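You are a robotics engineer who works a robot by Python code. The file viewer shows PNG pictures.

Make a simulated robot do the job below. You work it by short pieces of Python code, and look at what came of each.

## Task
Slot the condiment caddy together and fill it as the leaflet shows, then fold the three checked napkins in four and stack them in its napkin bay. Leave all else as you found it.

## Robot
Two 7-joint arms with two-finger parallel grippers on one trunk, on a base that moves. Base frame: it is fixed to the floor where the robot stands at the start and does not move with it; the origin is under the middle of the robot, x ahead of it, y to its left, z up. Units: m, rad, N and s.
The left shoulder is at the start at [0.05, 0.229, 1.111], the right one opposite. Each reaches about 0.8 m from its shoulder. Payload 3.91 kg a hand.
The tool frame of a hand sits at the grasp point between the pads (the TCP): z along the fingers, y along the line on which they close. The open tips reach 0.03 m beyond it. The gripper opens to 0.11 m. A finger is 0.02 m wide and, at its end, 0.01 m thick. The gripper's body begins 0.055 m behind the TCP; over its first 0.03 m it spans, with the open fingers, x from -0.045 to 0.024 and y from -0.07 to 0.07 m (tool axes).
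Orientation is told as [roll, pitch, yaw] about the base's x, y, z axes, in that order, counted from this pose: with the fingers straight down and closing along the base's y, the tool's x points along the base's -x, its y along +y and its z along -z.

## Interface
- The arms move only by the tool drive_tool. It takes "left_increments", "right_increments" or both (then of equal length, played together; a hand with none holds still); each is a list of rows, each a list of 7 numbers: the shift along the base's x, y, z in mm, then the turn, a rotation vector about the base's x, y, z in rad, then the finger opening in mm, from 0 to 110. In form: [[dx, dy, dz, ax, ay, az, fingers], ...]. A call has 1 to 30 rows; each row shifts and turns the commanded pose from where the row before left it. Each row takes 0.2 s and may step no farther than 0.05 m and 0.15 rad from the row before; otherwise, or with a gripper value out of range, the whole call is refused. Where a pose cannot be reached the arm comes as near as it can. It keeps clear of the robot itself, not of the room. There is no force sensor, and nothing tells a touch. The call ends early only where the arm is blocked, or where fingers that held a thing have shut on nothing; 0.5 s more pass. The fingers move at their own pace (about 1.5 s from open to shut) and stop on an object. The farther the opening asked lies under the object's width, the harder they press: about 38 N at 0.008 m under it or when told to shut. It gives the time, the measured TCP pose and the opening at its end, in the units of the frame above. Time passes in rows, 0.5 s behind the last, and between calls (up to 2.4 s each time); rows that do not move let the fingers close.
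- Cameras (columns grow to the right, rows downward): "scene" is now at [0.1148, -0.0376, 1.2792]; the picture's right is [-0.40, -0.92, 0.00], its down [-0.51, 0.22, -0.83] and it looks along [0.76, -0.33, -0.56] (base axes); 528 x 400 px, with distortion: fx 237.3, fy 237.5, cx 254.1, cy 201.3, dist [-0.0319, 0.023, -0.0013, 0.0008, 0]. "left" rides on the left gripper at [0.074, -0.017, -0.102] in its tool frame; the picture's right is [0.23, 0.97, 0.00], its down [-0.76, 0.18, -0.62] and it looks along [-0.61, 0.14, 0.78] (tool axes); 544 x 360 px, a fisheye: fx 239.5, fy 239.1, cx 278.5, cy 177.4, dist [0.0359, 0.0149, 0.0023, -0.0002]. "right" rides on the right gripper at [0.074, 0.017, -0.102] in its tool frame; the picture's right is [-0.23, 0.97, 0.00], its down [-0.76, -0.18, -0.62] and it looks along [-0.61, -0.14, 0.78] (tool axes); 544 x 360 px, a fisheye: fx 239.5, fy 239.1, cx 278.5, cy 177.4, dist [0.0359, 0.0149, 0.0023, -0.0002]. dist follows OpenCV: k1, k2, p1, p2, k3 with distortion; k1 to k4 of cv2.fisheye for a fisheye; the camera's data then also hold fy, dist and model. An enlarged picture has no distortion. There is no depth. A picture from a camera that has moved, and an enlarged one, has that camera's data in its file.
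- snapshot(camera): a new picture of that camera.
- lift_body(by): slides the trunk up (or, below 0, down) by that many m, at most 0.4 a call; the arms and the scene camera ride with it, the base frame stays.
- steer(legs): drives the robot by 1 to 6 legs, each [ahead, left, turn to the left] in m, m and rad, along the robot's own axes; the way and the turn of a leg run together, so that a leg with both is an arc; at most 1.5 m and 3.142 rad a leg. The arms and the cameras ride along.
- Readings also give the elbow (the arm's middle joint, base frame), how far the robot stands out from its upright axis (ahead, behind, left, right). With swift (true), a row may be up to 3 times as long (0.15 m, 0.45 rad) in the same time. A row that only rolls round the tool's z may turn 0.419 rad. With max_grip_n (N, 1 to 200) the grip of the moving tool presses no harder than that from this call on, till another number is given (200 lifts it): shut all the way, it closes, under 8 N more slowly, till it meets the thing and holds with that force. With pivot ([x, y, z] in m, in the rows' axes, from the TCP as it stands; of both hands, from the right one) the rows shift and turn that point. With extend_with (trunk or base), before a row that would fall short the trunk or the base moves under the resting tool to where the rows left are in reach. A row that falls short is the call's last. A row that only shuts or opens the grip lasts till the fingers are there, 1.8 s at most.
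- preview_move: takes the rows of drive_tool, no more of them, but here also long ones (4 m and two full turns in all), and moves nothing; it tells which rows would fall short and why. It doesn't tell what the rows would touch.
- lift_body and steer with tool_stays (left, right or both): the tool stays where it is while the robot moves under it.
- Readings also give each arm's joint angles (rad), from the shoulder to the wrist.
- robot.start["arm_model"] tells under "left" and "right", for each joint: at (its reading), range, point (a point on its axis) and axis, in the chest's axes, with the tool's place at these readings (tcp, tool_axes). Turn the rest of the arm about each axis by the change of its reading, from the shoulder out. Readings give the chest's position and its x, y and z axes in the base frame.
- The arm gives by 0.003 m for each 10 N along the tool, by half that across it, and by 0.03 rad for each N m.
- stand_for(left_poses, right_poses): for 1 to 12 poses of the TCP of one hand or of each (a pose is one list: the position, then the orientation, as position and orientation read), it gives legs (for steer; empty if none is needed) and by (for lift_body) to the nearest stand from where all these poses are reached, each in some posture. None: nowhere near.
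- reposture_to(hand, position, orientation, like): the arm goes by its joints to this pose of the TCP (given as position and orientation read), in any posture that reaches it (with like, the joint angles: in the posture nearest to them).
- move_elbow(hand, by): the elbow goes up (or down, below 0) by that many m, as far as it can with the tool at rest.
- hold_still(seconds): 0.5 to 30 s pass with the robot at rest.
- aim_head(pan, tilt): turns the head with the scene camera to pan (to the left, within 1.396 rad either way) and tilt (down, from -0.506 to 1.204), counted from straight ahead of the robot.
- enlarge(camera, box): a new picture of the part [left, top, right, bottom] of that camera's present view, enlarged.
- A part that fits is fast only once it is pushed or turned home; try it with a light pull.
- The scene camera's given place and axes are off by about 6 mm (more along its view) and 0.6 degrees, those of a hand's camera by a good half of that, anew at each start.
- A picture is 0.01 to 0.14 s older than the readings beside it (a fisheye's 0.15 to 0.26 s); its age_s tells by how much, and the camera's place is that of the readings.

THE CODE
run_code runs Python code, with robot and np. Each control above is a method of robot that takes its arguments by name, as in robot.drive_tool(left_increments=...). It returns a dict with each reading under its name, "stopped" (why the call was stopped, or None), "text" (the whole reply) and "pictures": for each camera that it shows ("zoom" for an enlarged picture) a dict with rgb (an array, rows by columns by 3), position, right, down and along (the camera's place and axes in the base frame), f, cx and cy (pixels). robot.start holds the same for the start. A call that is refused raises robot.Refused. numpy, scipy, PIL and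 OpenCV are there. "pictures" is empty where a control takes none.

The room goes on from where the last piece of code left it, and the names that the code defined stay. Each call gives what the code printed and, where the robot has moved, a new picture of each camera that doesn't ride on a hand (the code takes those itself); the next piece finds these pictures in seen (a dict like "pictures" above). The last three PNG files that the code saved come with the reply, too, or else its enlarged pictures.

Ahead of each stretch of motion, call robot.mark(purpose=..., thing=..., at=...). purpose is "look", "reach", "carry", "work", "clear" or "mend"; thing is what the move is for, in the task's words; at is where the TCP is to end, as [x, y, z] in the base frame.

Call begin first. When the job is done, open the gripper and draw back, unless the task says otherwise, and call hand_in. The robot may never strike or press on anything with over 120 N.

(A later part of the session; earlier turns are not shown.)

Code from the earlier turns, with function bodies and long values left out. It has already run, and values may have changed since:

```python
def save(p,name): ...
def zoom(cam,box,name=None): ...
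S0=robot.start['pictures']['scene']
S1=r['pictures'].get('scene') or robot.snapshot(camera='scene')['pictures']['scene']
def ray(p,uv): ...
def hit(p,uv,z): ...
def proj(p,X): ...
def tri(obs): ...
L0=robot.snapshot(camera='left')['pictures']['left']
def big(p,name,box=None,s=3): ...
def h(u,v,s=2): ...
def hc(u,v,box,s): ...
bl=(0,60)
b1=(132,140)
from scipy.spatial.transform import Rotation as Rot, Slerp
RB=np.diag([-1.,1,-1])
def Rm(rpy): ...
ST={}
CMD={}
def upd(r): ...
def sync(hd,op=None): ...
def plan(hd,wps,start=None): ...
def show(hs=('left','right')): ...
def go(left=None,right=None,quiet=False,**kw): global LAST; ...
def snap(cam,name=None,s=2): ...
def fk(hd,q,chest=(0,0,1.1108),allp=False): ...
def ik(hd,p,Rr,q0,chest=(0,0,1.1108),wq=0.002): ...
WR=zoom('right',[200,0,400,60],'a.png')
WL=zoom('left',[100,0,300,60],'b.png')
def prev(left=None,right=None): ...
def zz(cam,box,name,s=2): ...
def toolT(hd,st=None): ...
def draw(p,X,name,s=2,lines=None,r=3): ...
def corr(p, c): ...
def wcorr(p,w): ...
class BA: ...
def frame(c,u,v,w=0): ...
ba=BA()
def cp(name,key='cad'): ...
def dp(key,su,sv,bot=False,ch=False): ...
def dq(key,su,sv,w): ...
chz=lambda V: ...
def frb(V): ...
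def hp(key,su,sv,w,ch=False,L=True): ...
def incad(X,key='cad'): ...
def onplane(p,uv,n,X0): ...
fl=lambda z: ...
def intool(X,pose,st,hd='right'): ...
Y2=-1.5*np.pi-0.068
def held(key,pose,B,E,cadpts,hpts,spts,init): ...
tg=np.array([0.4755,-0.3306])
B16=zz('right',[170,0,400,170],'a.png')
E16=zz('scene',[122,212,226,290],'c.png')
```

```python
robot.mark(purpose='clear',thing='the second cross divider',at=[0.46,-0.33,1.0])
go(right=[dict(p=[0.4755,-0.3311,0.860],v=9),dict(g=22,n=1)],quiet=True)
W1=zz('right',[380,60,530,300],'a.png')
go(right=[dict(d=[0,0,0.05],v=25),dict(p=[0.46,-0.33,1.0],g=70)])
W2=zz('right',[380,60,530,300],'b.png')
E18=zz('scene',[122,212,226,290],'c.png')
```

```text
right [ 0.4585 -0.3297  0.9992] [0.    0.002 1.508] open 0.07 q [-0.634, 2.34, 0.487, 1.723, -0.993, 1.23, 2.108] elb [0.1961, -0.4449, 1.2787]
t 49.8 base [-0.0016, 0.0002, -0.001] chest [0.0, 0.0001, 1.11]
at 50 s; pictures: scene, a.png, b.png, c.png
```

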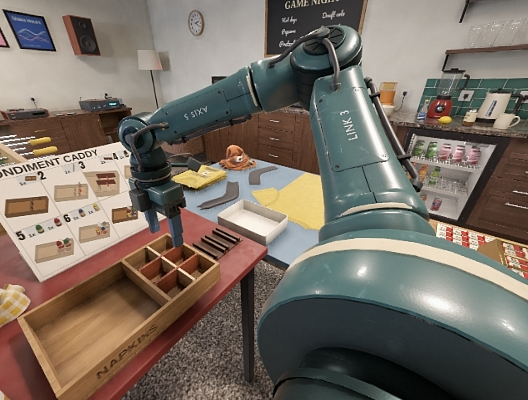

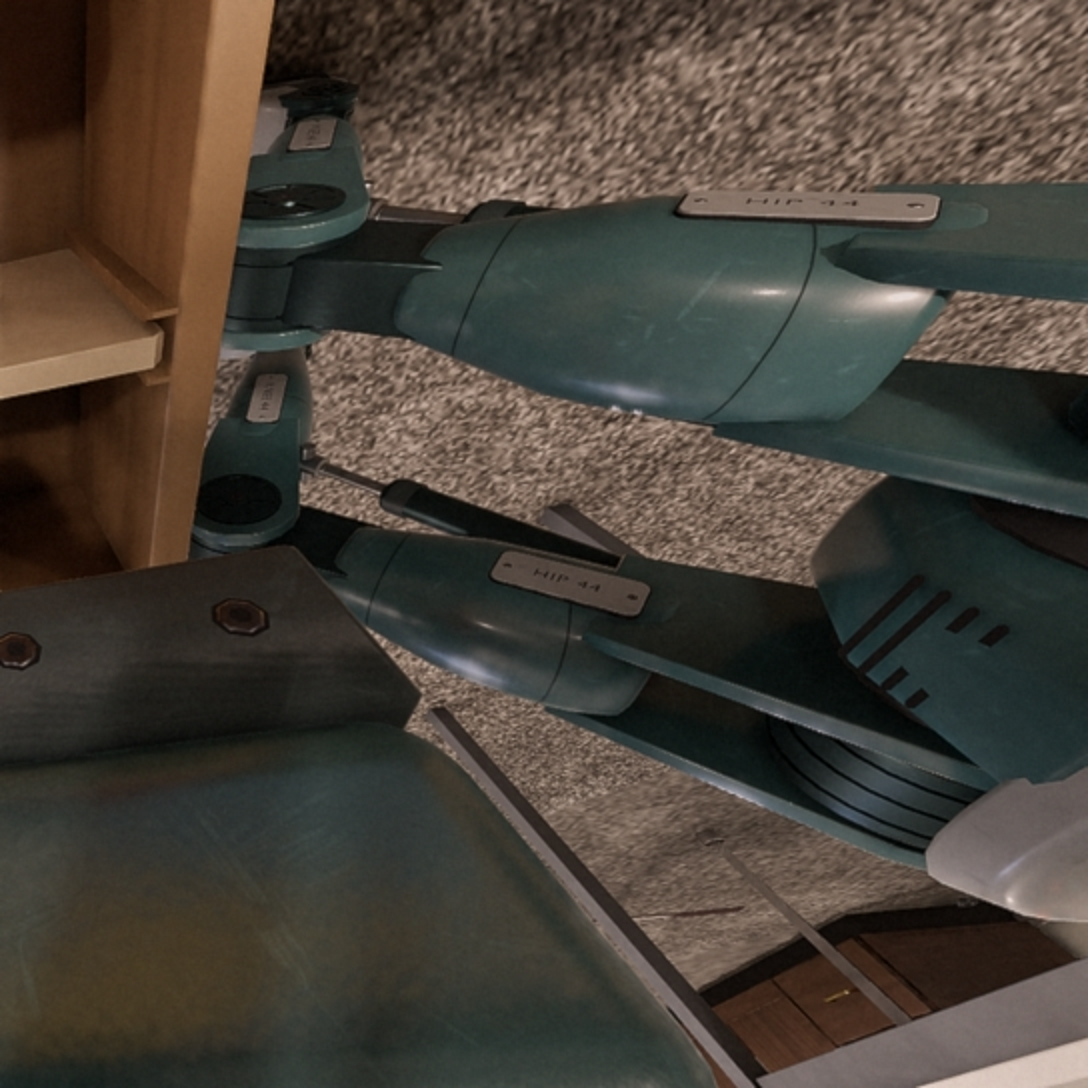

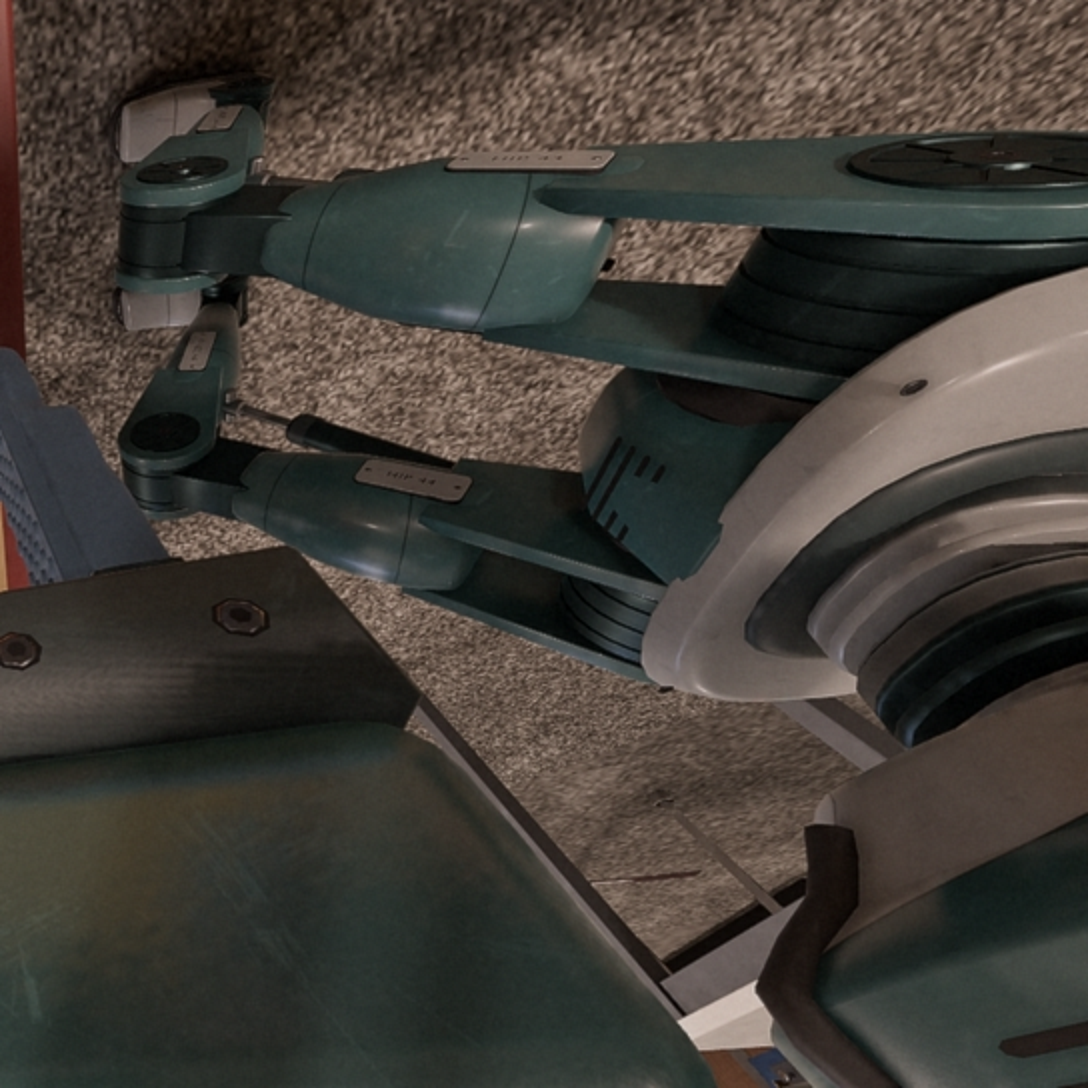

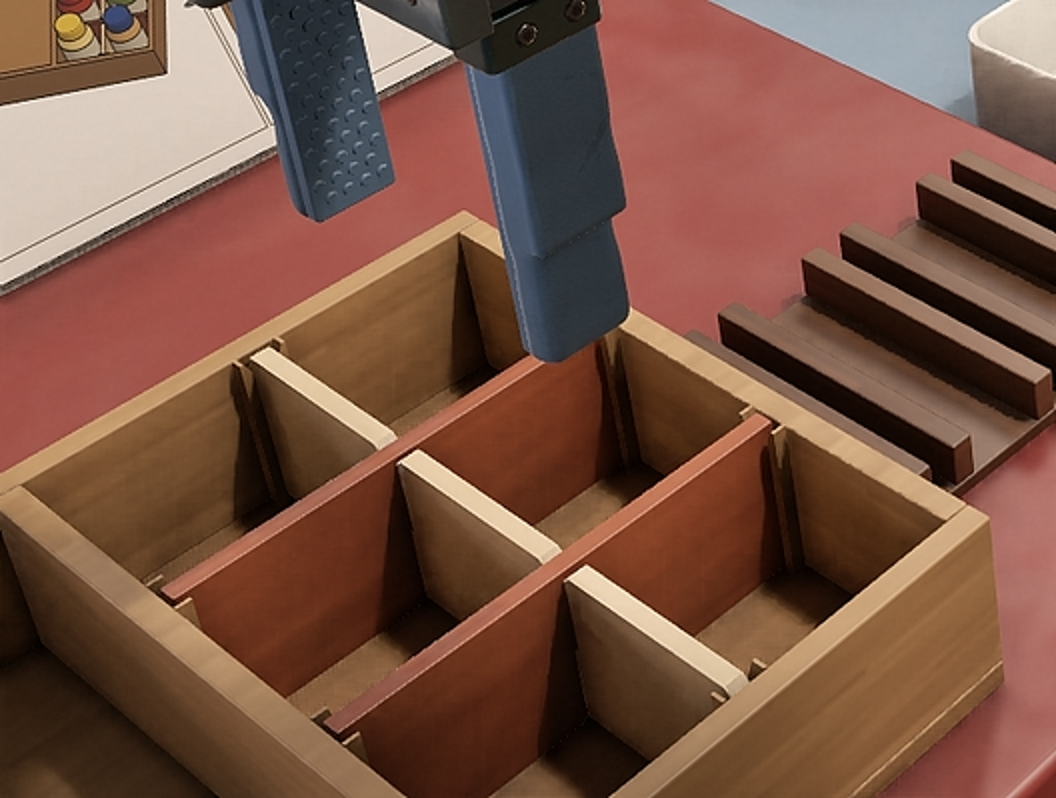

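```python
def cR(p): return corr(p,ba.V()['cR'])
def cS(p): return corr(p,ba.V()['cS'])
w1,w2=cR(W1),cR(W2)
for n,a,b in [('plate1',(700,200),(463,159)),('plate2',(917,206),(594,158)),('kneeR',(295,198),(182,170)),('kneeL',(238,500),(160,431)),('vent',(920,578),(620,437)),('plateL',(508,566),(369,470)),('thigh tip inner',(712,432),(483,337)),('band',(927,862),(643,655))]:
    print(n,tri([(w1,h(*a)),(w2,h(*b))]))
ey=np.array([0,1.,0])
print('hipR',onplane(w2,h(997,156),ey,np.array([0,-0.2,0])))
for uv in[(583,440),(720,525),(680,580),(643,655),(820,800),(760,990)]: print(uv,onplane(w2,h(*uv),ey,np.array([0,0.0,0])))
W3=zz('right',[430,150,544,330],'a.png')
s0,s1=cS(S0),cS(S1)
for n,p,uv in [('tabR',s0,h(811,512)),('tabL',s1,hc(96,470,b1,3)),('tabFL',s1,hc(384,90,b1,3)),('tabF',s1,hc(690,135,b1,3)),('green',s1,hc(405,125,b1,3)),('white',s1,hc(580,143,b1,3)),('yellow',s1,hc(374,232,b1,3)),('blue',s1,hc(517,448,b1,3)),('leafL',s1,hc(676,272,b1,3)),('leafR',s1,hc(1175,362,b1,3)),('black',L0,hc(192,835,bl,4)),('stand',L0,hc(234,817,bl,4)),('standS',s1,hc(670,183,b1,3))]:
    print(n,hit(p,uv,0.80))
print('legs',hit(s0,h(655,745),0),hit(cR(WR),(92,385),0),hit(cR(WR),(497,315),0),hit(WL,(425,353),0),hit(WL,(480,350),0))
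```

```text
plate1 (array([ 0.0322, -0.1915,  0.5767]), [0.0007, 0.0007])
plate2 (array([-0.0056, -0.1899,  0.63  ]), [0.0006, 0.0006])
kneeR (array([ 0.1707, -0.2048,  0.4552]), [0.0021, 0.0021])
kneeL (array([0.1824, 0.069 , 0.4496]), [0.0017, 0.0017])
vent (array([-0.0104, -0.0297,  0.7157]), [0.0002, 0.0002])
plateL (array([0.0401, 0.0802, 0.5753]), [0.0008, 0.0008])
thigh tip inner (array([ 0.0312, -0.0815,  0.6374]), [0.0004, 0.0004])
band (array([-0.0075,  0.1035,  0.797 ]), [0.0011, 0.0011])
hipR [-0.0506 -0.2     0.7657]
(583, 440) [-0.0262  0.      0.6803]
(720, 525) [-0.0228  0.      0.78  ]
(680, 580) [0.027  0.     0.8146]
(643, 655) [0.0815 0.     0.8588]
(820, 800) [0.0825 0.     0.9439]
(760, 990) [0.1658 0.     1.0112]
tabR [ 0.3553 -0.5803  0.8   ]
tabL [0.416  0.3101 0.8   ]
tabFL [1.1539 0.2534 0.8   ]
tabF [ 1.1104 -0.2025  0.8   ]
green [1.0418 0.1964 0.8   ]
white [ 1.0475 -0.0502  0.8   ]
yellow [0.7724 0.1773 0.8   ]
blue [ 0.5157 -0.0008  0.8   ]
leafL [ 0.779  -0.1477  0.8   ]
leafR [ 0.7515 -0.5635  0.8   ]
black [ 1.0934 -0.2799  0.8   ]
stand [ 1.0059 -0.1793  0.8   ]
standS [ 0.9661 -0.1607  0.8   ]
legs [ 0.3984 -0.5362  0.    ] [ 0.4055 -0.5515  0.    ] [0.4698 0.2345 0.    ] [0.4402 0.2642 0.    ] [0.4096 0.3694 0.    ]
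at 50 s; pictures: a.png
```

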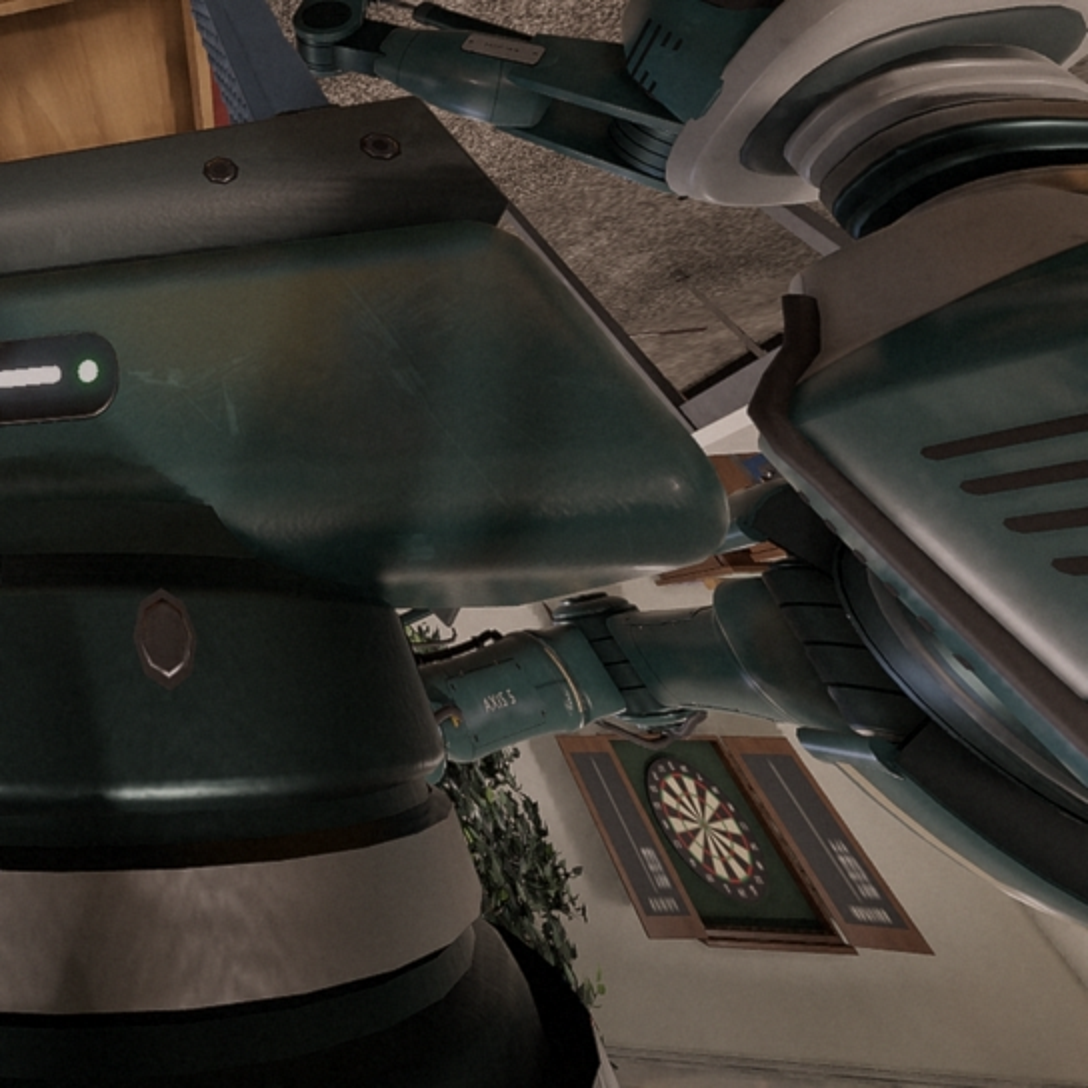

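```python
a=hit(s1,hc(48,457,b1,3),0.805); b=hit(s1,hc(325,128,b1,3),0.805); print(a,b)
n=np.cross(b-a,[0,0,1]); n/=np.linalg.norm(n)
for nm,uv in [('top near',(128,206.5)),('top far',(244,125)),('handle',(210,132)),('handle2',(189,145))]: print(nm,onplane(s1,uv,n,a))
print('top near left',hit(s1,(109,203),onplane(s1,(128,206.5),n,a)[2]))
# leaflet: top corners lie in the planes through its side edges
A_=hit(s1,hc(676,272,b1,3),0.80); B_=hit(s1,hc(1175,362,b1,3),0.80); e=(B_-A_)/np.linalg.norm(B_-A_); print(A_,B_,np.linalg.norm(B_-A_))
print('leaf TL',onplane(s1,(375,136),e,A_),onplane(s0,h(374,232),e,A_),'TR',onplane(s0,h(603,213),e,B_))
print(tri([(s0,h(374,232)),(s1,(375,136))]))
big(S1,'a.png',(330,120,420,250),8)
print(ST['left_joint angles'])
```

```text
[0.4139 0.3495 0.805 ] [0.9952 0.3032 0.805 ]
top near [0.4373 0.3476 1.0266]
top far [1.0569 0.2983 1.031 ]
handle [0.7784 0.3205 1.0767]
handle2 [0.6638 0.3296 1.0739]
top near left [0.4387 0.3922 1.0266]
[ 0.779  -0.1477  0.8   ] [ 0.7515 -0.5635  0.8   ] 0.41665088723755384
leaf TL [ 0.9074 -0.1562  1.0629] [ 0.8582 -0.153   1.0818] TR [ 0.8884 -0.5725  1.0647]
(array([ 0.9426, -0.165 ,  1.0571]), [0.0036, 0.0036])
[1.335, 1.45, -1.21, 1.998, -1.539, 1.695, -2.588]
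at 50 s; pictures: a.png
```

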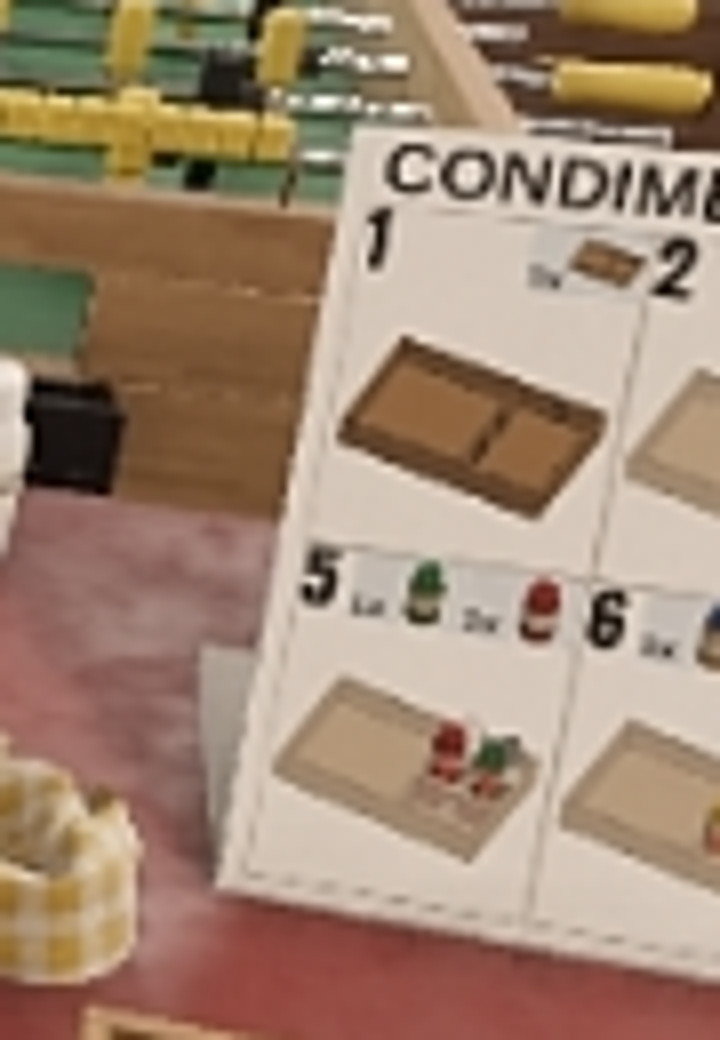

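```python
def ori(az,tilt,roll=np.pi): return Rot.from_euler('z',az)*Rot.from_euler('y',-tilt)*Rot.from_euler('z',roll)
wl=[dict(p=[0.345,0.385,1.02],o=[0,0,0.1]),dict(p=[0.34,0.30,1.09],o=[0,0,0.9]),dict(p=[0.39,0.22,1.10],o=ori(0,0.3,2.2)),dict(p=[0.47,0.19,1.08],o=ori(0,0.8,np.pi))]
wr=[dict(p=[0.25,-0.50,1.05],o=[0,0,-np.pi-0.5],n=24)]
prev(left=wl,right=wr)
def simq(hd,wps,chest=None,q0=None,start=None,verb=True):
    q=np.array(ST[hd+'_joint angles'] if q0 is None else q0); ch=chest if chest is not None else (0,0,ST['chest position'][2])
    p,R,g=start or CMD[hd]; p=p.copy()
    for w in wps:
        rows,(p1,R1,g)=plan(hd,[w],[p,R,g])
        for r_ in rows:
            p=p+np.array(r_[:3])/1000; R=Rot.from_rotvec(r_[3:6])*R; q,e=ik(hd,p,R,q,ch)
        if verb: print(p,q.round(2),round(e,4),'elb',fk(hd,q,ch,True)[2][3])
    return q
simq('left',wl); simq('right',wr)
st=robot.stand_for(left_poses=[[1.045,-0.05,0.885,*ori(0,0.8).as_euler('xyz')]]); print(st['text'])
```

```text
every row is in reach
[0.345 0.385 1.02 ] [ 1.46  1.46 -1.11  2.06 -1.41  1.89 -2.42] 0.0 elb [0.1031 0.535  1.1132]
[0.34 0.3  1.09] [ 1.86  1.21 -1.3   2.08 -1.19  1.99 -1.28] 0.0 elb [0.1702 0.5124 1.1518]
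[0.39 0.22 1.1 ] [ 1.95  1.   -1.38  2.13 -1.4   1.77  0.2 ] 0.0 elb [0.2196 0.4794 1.1812]
[0.47 0.19 1.08] [ 1.8   0.95 -1.44  2.23 -2.04  1.5   1.27] 0.0 elb [0.2399 0.4703 1.1571]
[ 0.25 -0.5   1.05] [ 0.85  2.11 -0.7   2.01 -1.17  1.62  0.57] 0.0 elb [-0.0498 -0.5023  1.2189]
legs: [[0.225, 0.0, 0.0], [0.0, 0.0, -1.571]]
by: -0.2
at 50 s; pictures: scene
```

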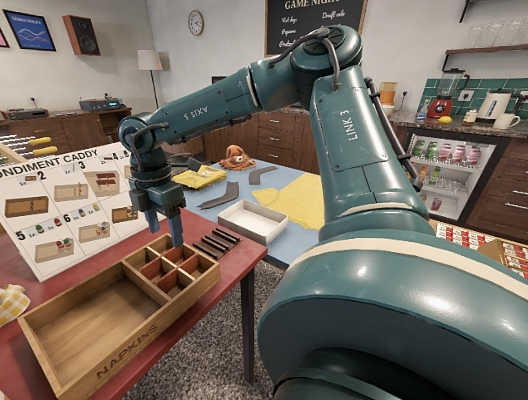

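```python
robot.mark(purpose='reach',thing='the white salt jar',at=[1.045,-0.05,0.885])
wl=[dict(p=[0.345,0.385,1.02],o=[0,0,0.1],v=30),dict(p=[0.34,0.30,1.09],o=[0,0,0.7],w=0.148),dict(p=[0.39,0.22,1.10],o=ori(0,0.3,2.0),w=0.148),dict(p=[0.47,0.17,1.08],o=ori(0,0.8,np.pi),w=0.148,g=70)]
wr=[dict(p=[0.27,-0.48,1.05],o=[0,0,-np.pi-0.5],n=14)]
go(left=wl,right=wr)
r=robot.aim_head(pan=0.0,tilt=0.62); upd(r)
L1=snap('left','a.png'); print(ST['stands out'])
```

```text
left [0.4702 0.1695 1.08  ] [ 0.005  0.801 -3.135] open 0.07 q [1.754, 0.874, -1.389, 2.218, -2.061, 1.562, 1.314] elb [0.26, 0.4541, 1.152]
right [ 0.2686 -0.4795  1.0488] [0.    0.    2.642] open 0.07 q [0.808, 2.019, -0.611, 2.026, -1.189, 1.651, 0.674] elb [-0.028, -0.5129, 1.2069]
t 55.5 base [-0.0016, 0.0002, -0.001] chest [-0.0002, 0.0003, 1.1099]
[0.5, 0.3, 0.52, 0.58]
at 57 s; pictures: scene, a.png
```

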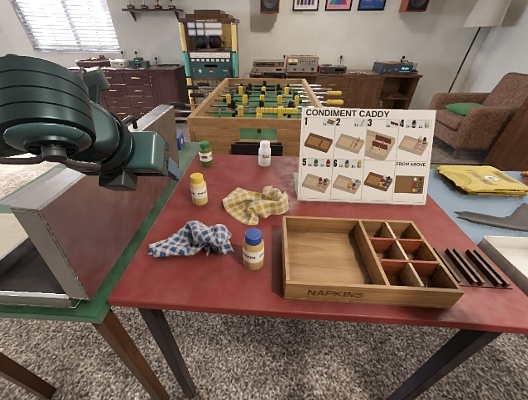

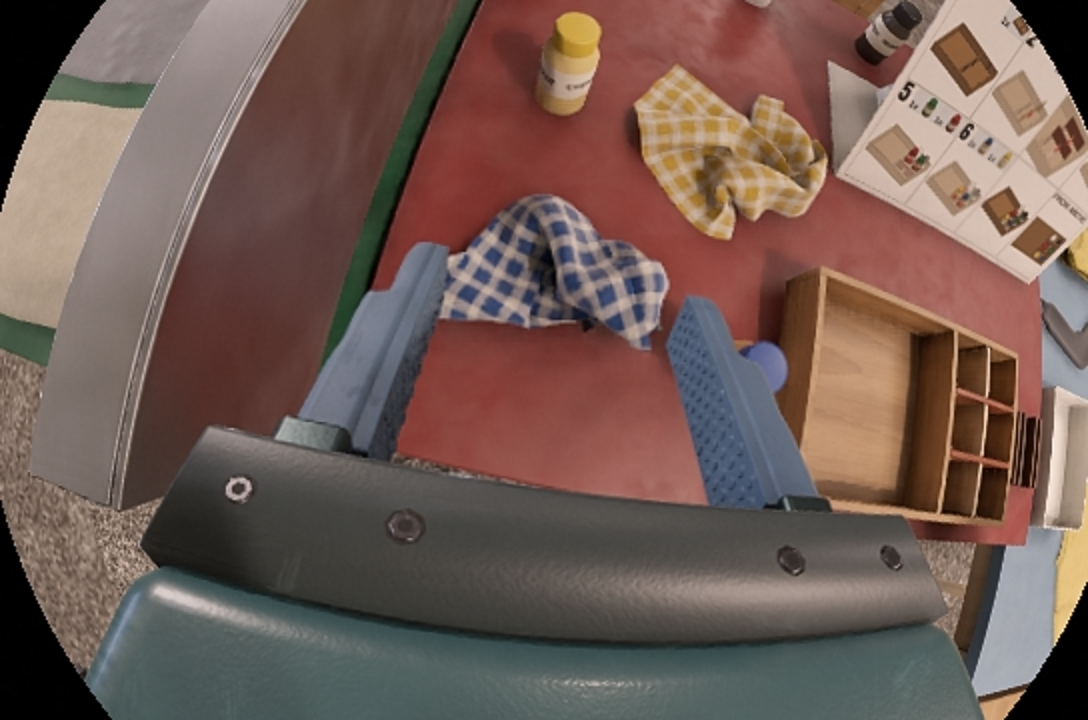

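```python
S3=snap('scene'); ST20=dict(ST)
S3a=zz('scene',[170,95,330,215],'a.png')
L1a=zz('left',[330,0,480,60],'b.png')
L1b=zz('left',[380,120,530,280],'c.png')
```

```text
at 57 s; pictures: a.png, b.png, c.png
```

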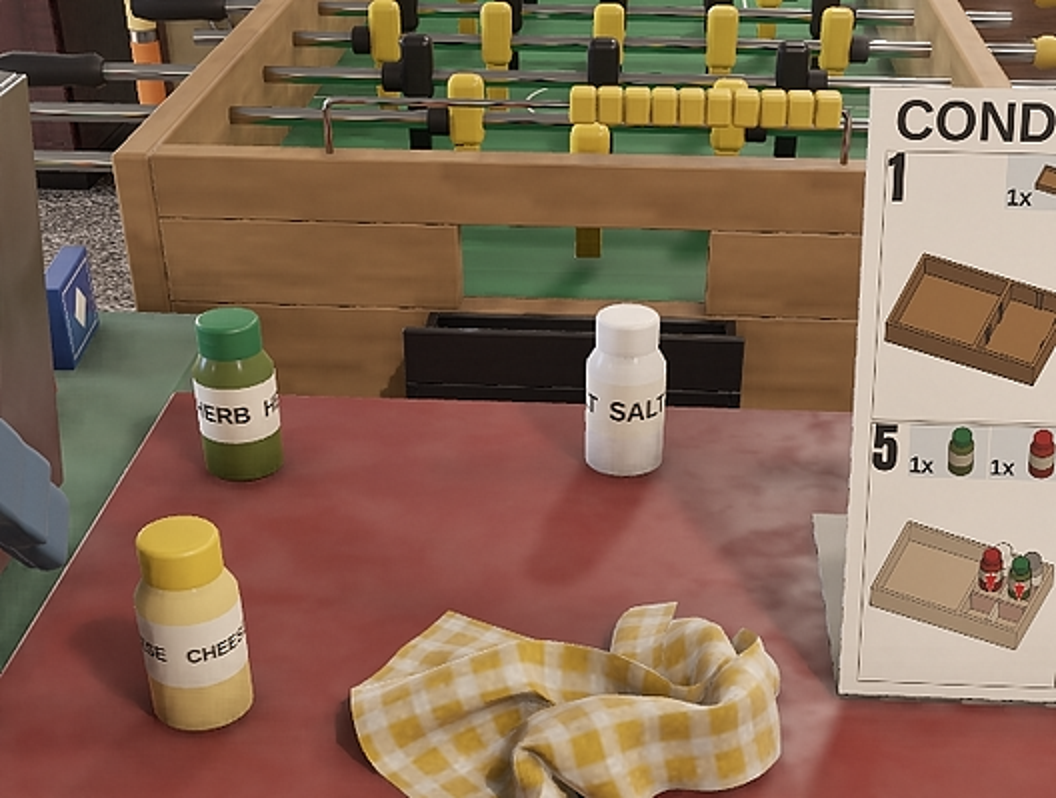

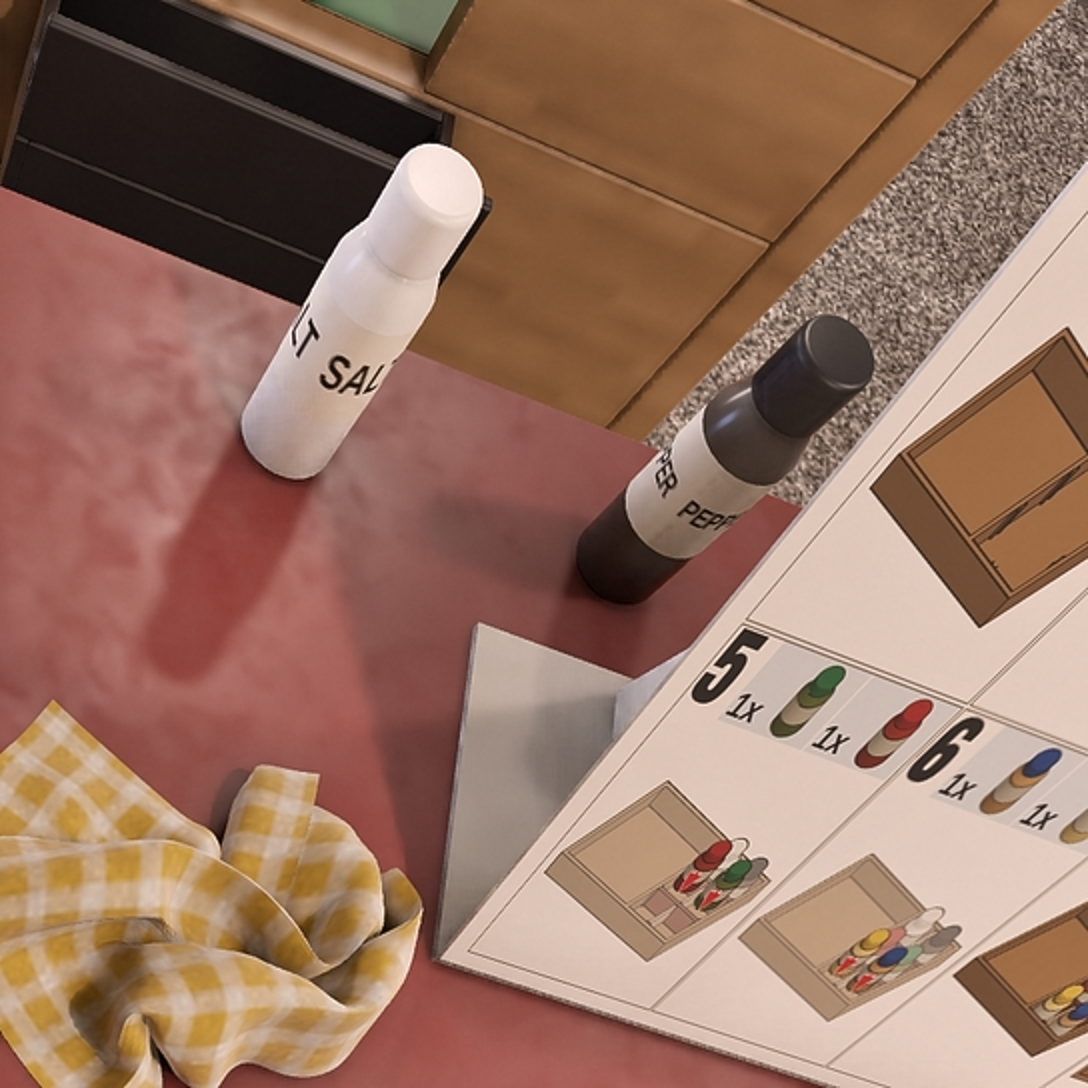

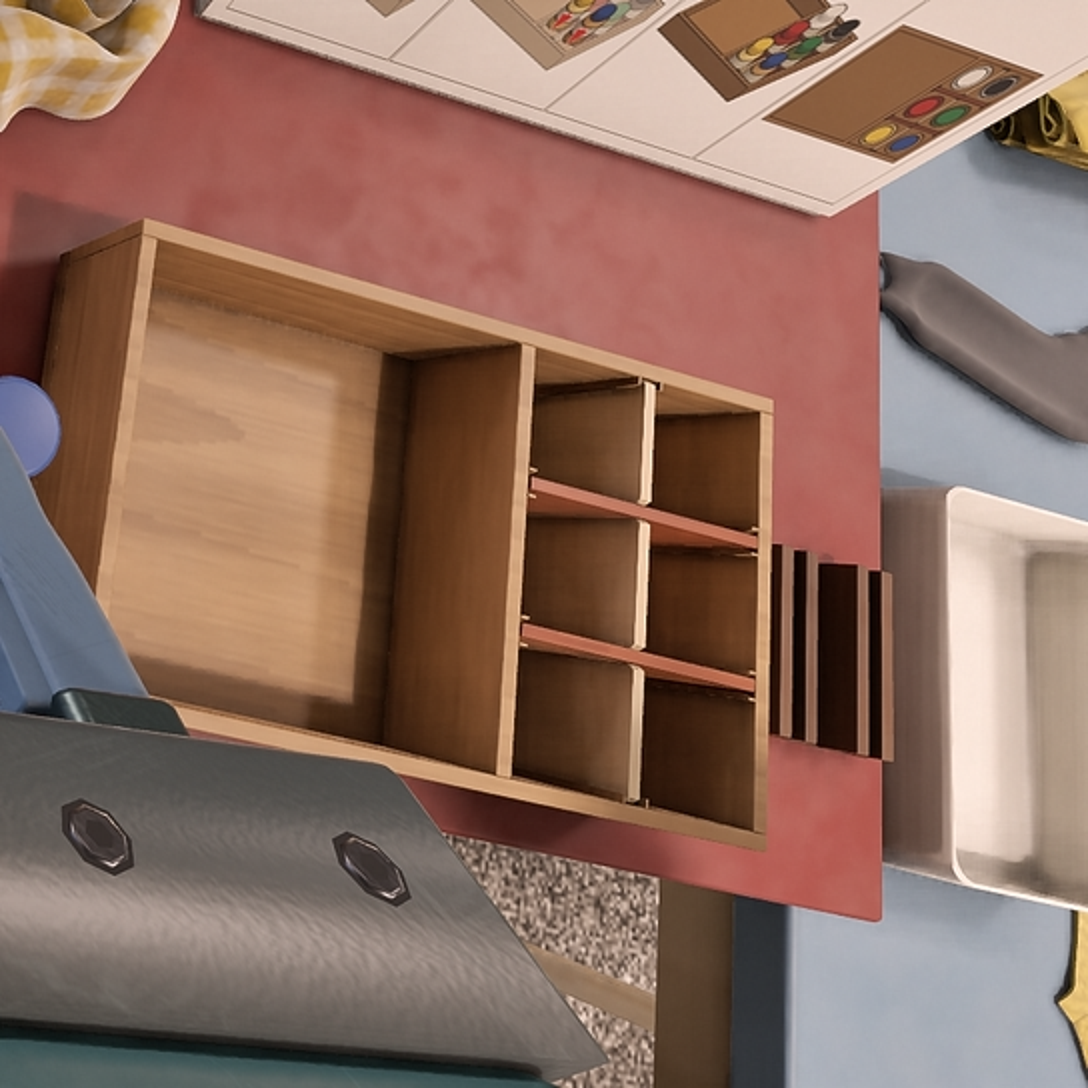

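```python
S3b=zz('scene',[270,190,480,348],'a.png')
L1c=zz('left',[190,100,380,200],'b.png')
S3c=zz('scene',[130,170,300,298],'c.png')
```

```text
at 57 s; pictures: a.png, b.png, c.png
```

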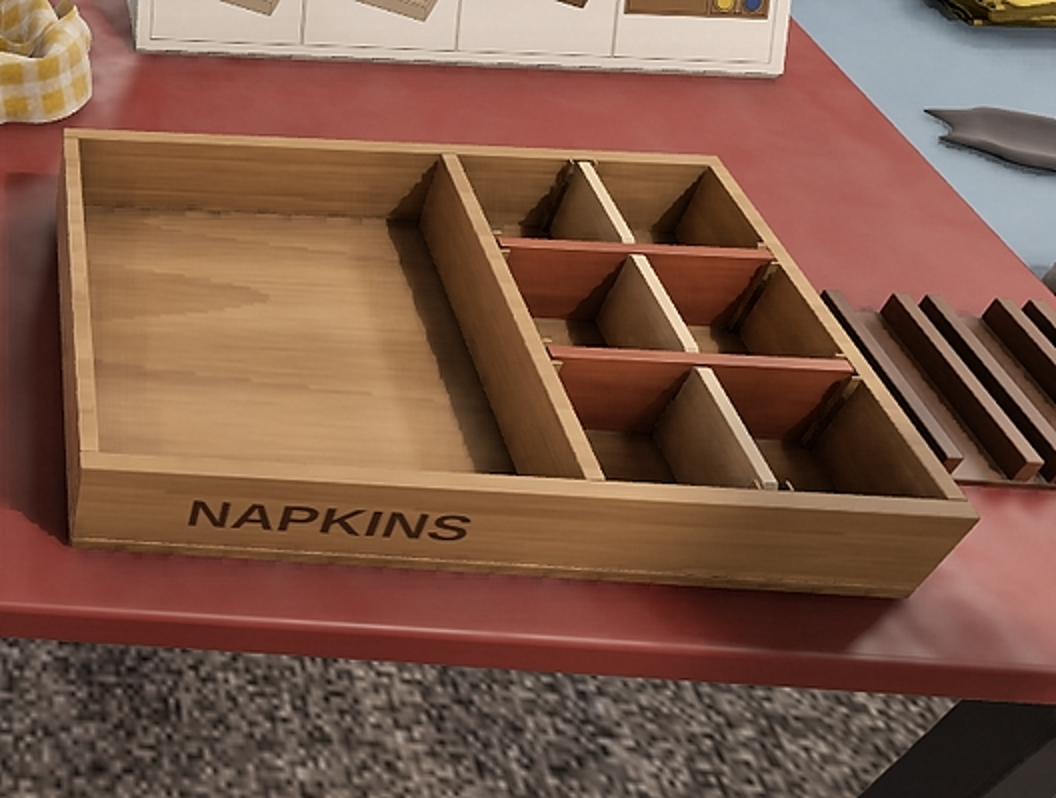

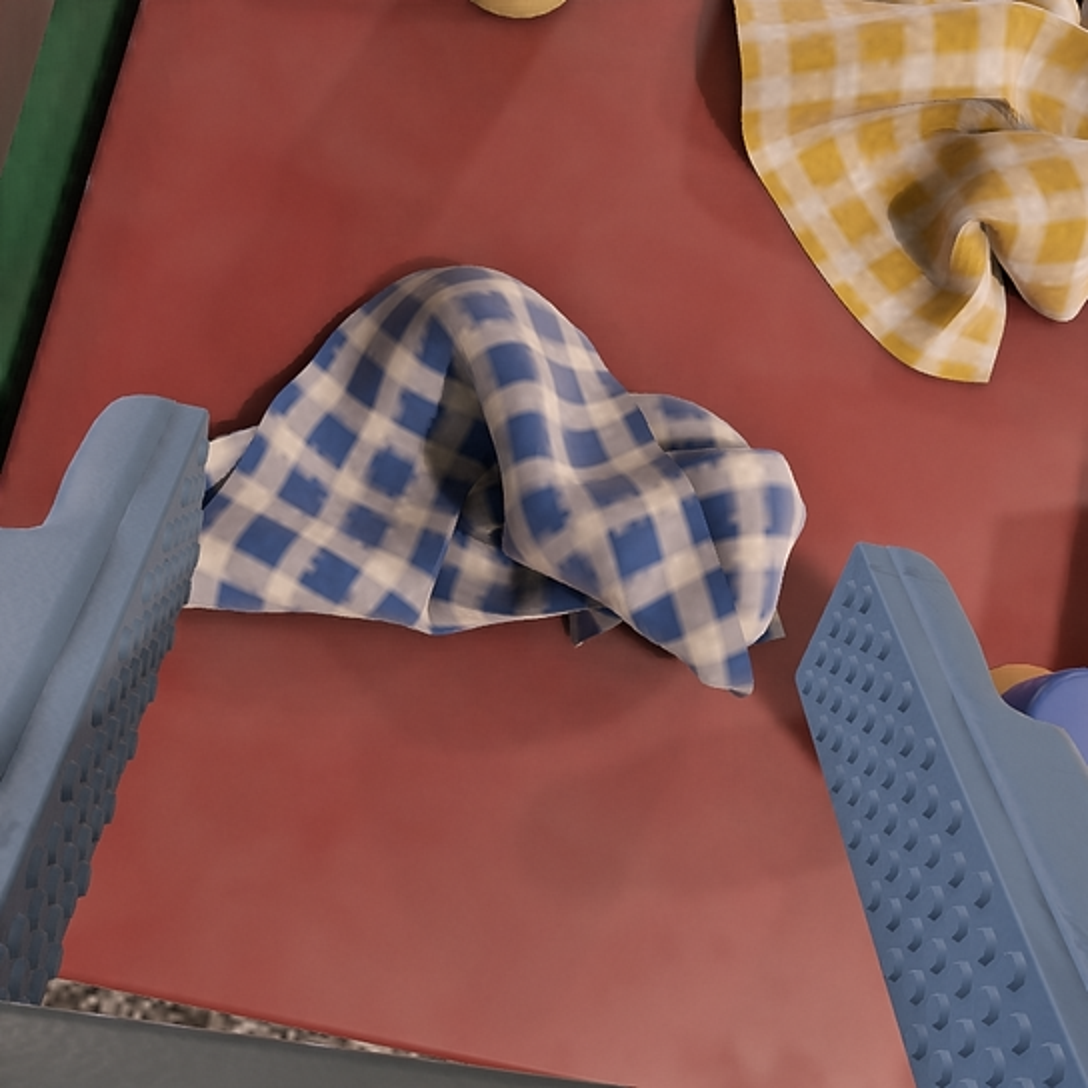

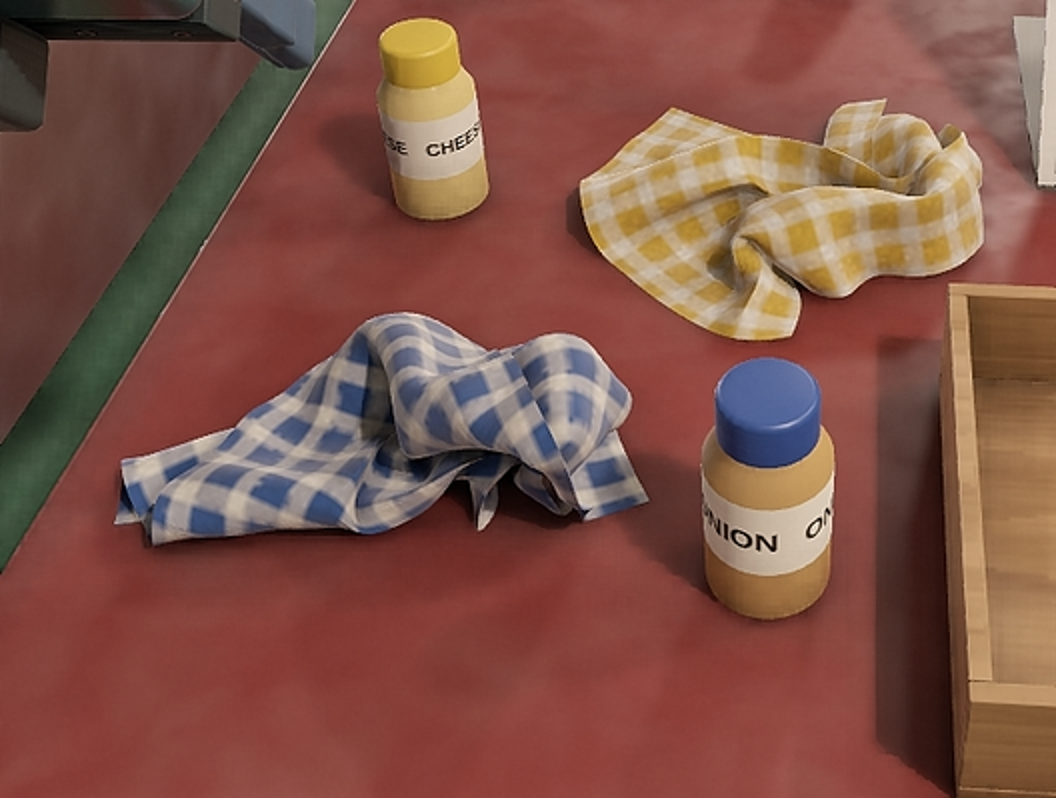

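```python
ba.par('cL',np.zeros(6),np.array([.002]*3+[.005]*3)); ba.par('q1',np.zeros(6),np.array([.003]*3+[.005]*3))
for k,uv in {'FLo':(144,218),'FLi':(157,239),'FMl':(522,344),'FMr':(535,348),'FRo':(773,398),'FRi':(761,412),'NRo':(765,850),'NRi':(755,830),'NMl':(497,773),'NMr':(510,776)}.items(): ba.add(L1b,'cL','q1',cp(k),h(*uv),0.8)
for k,uv in {'FLo':(64,129),'FLi':(78,139),'FMl':(441,154),'FMr':(455,154),'FRo':(715,155),'FRi':(709,166),'NRo':(979,519),'NRi':(950,499),'NMl':(587,479),'NMr':(605,480),'NLo':(80,468),'NLi':(99,451),'NRb':(908,597)}.items(): ba.add(S3b,'cS',None,cp(k),h(*uv),0.8)
p_,T_=toolT('left',ST20); o_=ST20['left_opening']/2
for X,uv in [([.01,-o_,.03],(209,409)),([.01,o_,.03],(860,543)),([-.01,o_,.03],(797,678))]:
    ba.add(L1c,'cL',None,lambda V,X=p_+T_@np.array(X):X,h(*uv),2.5)
def tz(V): return V['cad'][3]-V['dim'][7]
ba.par('white',[1.05,-0.05,0.89],0.05); ba.par('stand',[0.97,-0.16],0.05); ba.par('lfL',[0.78,-0.15],0.05); ba.par('lfR',[0.75,-0.56],0.05); ba.par('ny1',[0.85,0.05,0.805],0.05)
ba.add(S3a,'cS',None,lambda V:V['white'],h(628,316),1); ba.add(L1a,'cL','q1',lambda V:V['white'],h(445,185),1.5)
ba.add(S3a,'cS',None,lambda V:np.r_[V['stand'],tz(V)+.003],h(812,515),1); ba.add(L1a,'cL','q1',lambda V:np.r_[V['stand'],tz(V)+.003],h(479,623),1)
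ba.add(S3b,'cS',None,lambda V:np.r_[V['lfL'],tz(V)+.003],h(137,50),1); ba.add(L1a,'cL','q1',lambda V:np.r_[V['lfL'],tz(V)+.003],h(437,958),1.5)
ba.add(S3b,'cS',None,lambda V:np.r_[V['lfR'],tz(V)+.003],h(782,74),1); ba.add(L1b,'cL','q1',lambda V:np.r_[V['lfR'],tz(V)+.003],h(827,215),1.5)
ba.add(S3a,'cS',None,lambda V:V['ny1'],h(450,611),1); ba.add(L1a,'cL','q1',lambda V:V['ny1'],h(54,700),1)
ba.solve(False); V=ba.V()
for k in('cS','cR','cL','q1','cad','dim','white','stand','lfL','lfR','ny1'): print(k,V[k],ba.sd[k])
print(np.sqrt((ba.res**2).mean()),[(i,ba.res[i].round(1)) for i in range(len(ba.res)) if np.abs(ba.res[i]).max()>3], tz(V))
zt=V['white'][2]
print('black',hit(ba.cam(L1a,'cL','q1'),h(836,351),zt))
s3a=cS(S3a); s3c=cS(S3c)
print('green',hit(s3a,h(227,320),zt),'yellow',hit(s3a,h(177,535),zt),'blue',hit(s3c,h(768,394),zt))
print('cap d',np.linalg.norm(hit(s3c,h(717,394),zt)-hit(s3c,h(820,394),zt)),'body d',np.linalg.norm(hit(s3c,h(702,465),zt-0.032)-hit(s3c,h(835,465),zt-0.032)))
print('blue bottom front',hit(s3c,h(768,618),tz(V)))
print('leaflet TL',onplane(s3a,h(870,86),e,np.r_[V['lfL'],0.8]))
l1a=ba.cam(L1a,'cL','q1'); print('table far',hit(l1a,h(0,187),0.8),hit(l1a,h(800,504),0.8),hit(s3a,h(174,393),.8),'strut',hit(l1a,h(616,685),0.803))
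```

```text
cS [ 0.005   0.0051  0.0102 -0.0073  0.0015 -0.0007] [0.001  0.0015 0.0007 0.0015 0.0013 0.0007]
cR [ 0.0012 -0.0008 -0.0024 -0.008  -0.0018 -0.006 ] [0.0003 0.0005 0.0012 0.0015 0.001  0.0012]
cL [-0.0004 -0.0063  0.0083  0.0063 -0.0102  0.0054] [0.0009 0.0007 0.0016 0.0043 0.0053 0.0039]
q1 [-0.0001  0.0007  0.0027  0.0096 -0.0028 -0.0036] [0.0015 0.0012 0.002  0.0053 0.004  0.0039]
cad [ 0.5043 -0.3505 -0.0665  0.8531] [0.0006 0.0003 0.0011 0.001 ]
dim [0.1989 0.1304 0.0077 0.0076 0.1931 0.0063 0.0342 0.0572] [0.0003 0.0002 0.0001 0.0002 0.0004 0.0001 0.0001 0.0004]
white [ 1.0439 -0.0515  0.8966] [0.0061 0.0015 0.0028]
stand [ 0.9695 -0.1645] [0.002  0.0011]
lfL [ 0.779  -0.1527] [0.0017 0.0012]
lfR [ 0.7511 -0.5741] [0.0019 0.0017]
ny1 [0.8646 0.0526 0.7954] [0.0039 0.0011 0.0032]
0.7982194737521049 [] 0.7959081475780048
black [ 1.0302 -0.2424  0.8966]
green [1.0368 0.1945 0.8966] yellow [0.773  0.1735 0.8966] blue [ 0.5133 -0.0045  0.8966]
cap d 0.037366379057842555 body d 0.049629574787270515
blue bottom front [ 0.4928 -0.0045  0.7959]
leaflet TL [ 0.9346 -0.163   1.0605]
table far [1.1348 0.1148 0.8   ] [ 1.1035 -0.3565  0.8   ] [1.1423 0.2615 0.8   ] strut [ 0.952  -0.2409  0.803 ]
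at 57 s; pictures: none, as the robot has not moved
```

```python
def rebase():
    for hd in('left','right'): sync(hd)
t0=ST['clock']
r=robot.steer(legs=[[0.275,-0.155,-0.066]]); upd(r); rebase(); print(r['stopped'],ST['clock']-t0); show(); print(ST['stands out'])
L2=snap('left','a.png')
L2a=zz('left',[330,0,500,100],'b.png')
```

```text
None 2.3999999999999986
left [ 0.7478 -0.0265  1.0803] [0.003 0.799 3.077] open 0.07 q [1.754, 0.874, -1.389, 2.218, -2.059, 1.562, 1.311] elb [0.556, 0.272, 1.153]
right [ 0.5031 -0.6602  1.0485] [ 0.    -0.002  2.576] open 0.07 q [0.808, 2.019, -0.613, 2.028, -1.189, 1.651, 0.674] elb [0.2039, -0.6739, 1.2068]
t 59.6 base [0.2651, -0.1627, -0.069] chest [0.2672, -0.1637, 1.1101]
[0.5, 0.3, 0.52, 0.58]
at 60 s; pictures: scene, a.png, b.png
```

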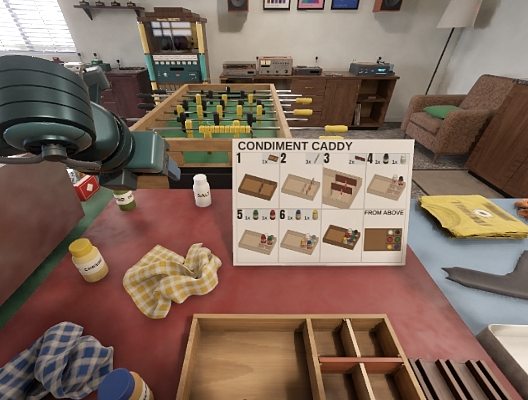

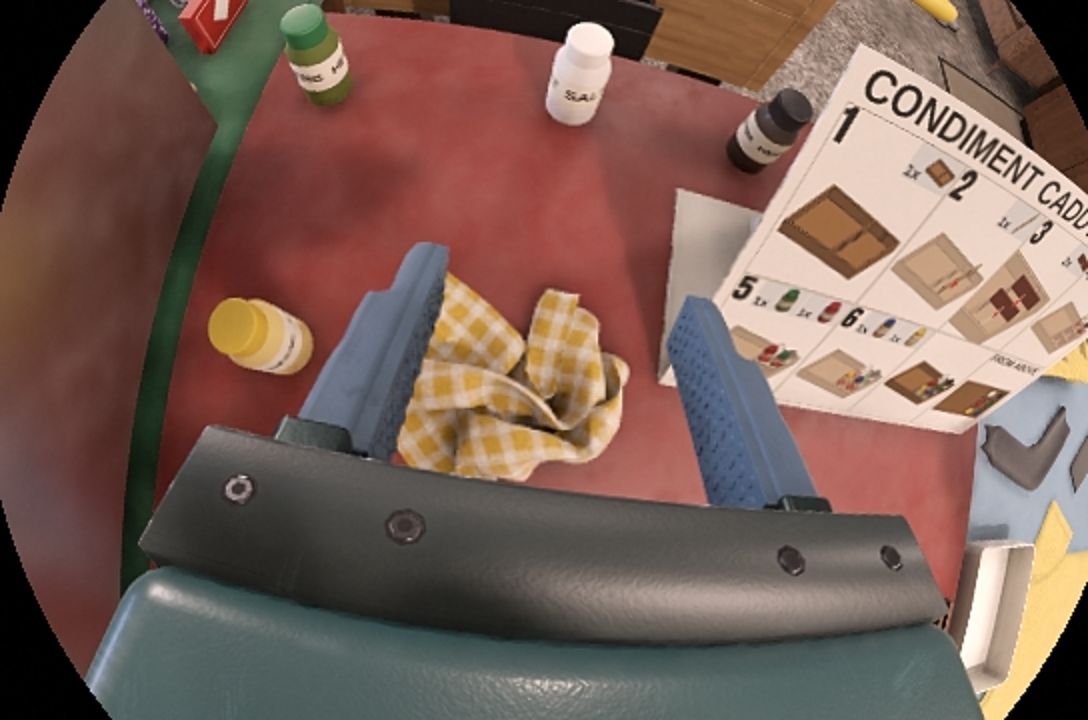

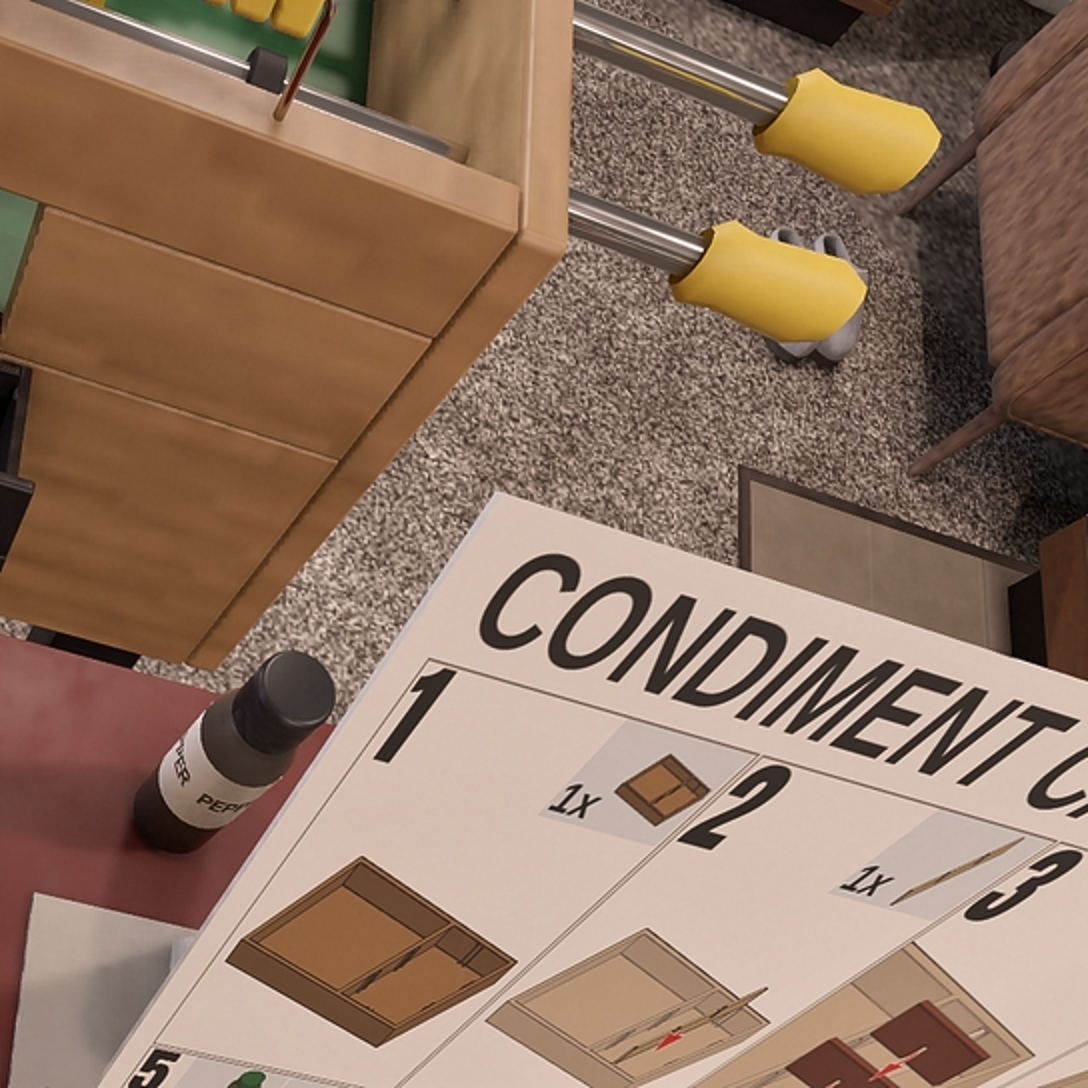

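```python
def chestT(base=None):
    if base is None: return np.array(ST['chest position']),ST['robot x, y, heading'][2]
    return np.array([base[0],base[1],base[3]]),base[2]
def ikw(hd,p,R,q0,base=None):
    c,a=chestT(base); Rz=Rot.from_euler('z',a)
    R=R if isinstance(R,Rot) else Rm(R)
    q,e=ik(hd,Rz.inv().apply(np.array(p)-c),Rz.inv()*R,q0,(0,0,0))
    x,T,P,A=fk(hd,q,(0,0,0),True); return q,e,[Rz.apply(k)+c for k in P]
def simq(hd,wps,base=None,q0=None,start=None,verb=True):
    q=np.array(ST[hd+'_joint angles'] if q0 is None else q0)
    p,R,g=start or CMD[hd]; p=p.copy()
    for w in wps:
        rows,(p1,R1,g)=plan(hd,[w],[p,R,g]); em=0
        for r_ in rows:
            p=p+np.array(r_[:3])/1000; R=Rot.from_rotvec(r_[3:6])*R; q,e,P=ikw(hd,p,R,q,base); em=max(em,e)
        if verb: print(p,q.round(2),round(em,4),'elb',P[3],'wr',P[5])
    return q
def zdir(R): return R.as_matrix()@RB[:,2]
Ow=ori(-0.16,0.87); gw=np.array([1.044,-0.052,0.887])-0.015*zdir(Ow)
pre=gw-0.095*zdir(Ow)+[0,0.01,0.01]
wl=[dict(p=pre,o=Ow,g=66)]
simq('left',wl+[dict(p=gw)]); prev(left=wl+[dict(p=gw)])
go(left=wl)
ST21=dict(ST)
L3=snap('left','a.png')
L3a=zz('left',[400,20,544,220],'b.png')
```

```text
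[ 0.961  -0.0286  0.9679] [ 1.5   0.63 -1.53  1.41 -2.28  0.94  0.92] 0.0 elb [0.6061 0.2082 1.0933] wr [ 0.8177 -0.0053  1.0905]
[ 1.0327 -0.0502  0.8967] [ 1.4   0.34 -1.54  0.86 -2.21  0.7   0.72] 0.0 elb [0.6327 0.1245 1.0592] wr [ 0.8894 -0.0269  1.0193]
every row is in reach
left [ 0.9613 -0.0285  0.9676] [-0.002  0.873  2.981] open 0.066 q [1.494, 0.623, -1.511, 1.412, -2.285, 0.946, 0.909] elb [0.6059, 0.208, 1.089]
t 61.5 base [0.2655, -0.163, -0.069] chest [0.2673, -0.1639, 1.1083]
at 62 s; pictures: scene, a.png, b.png
```

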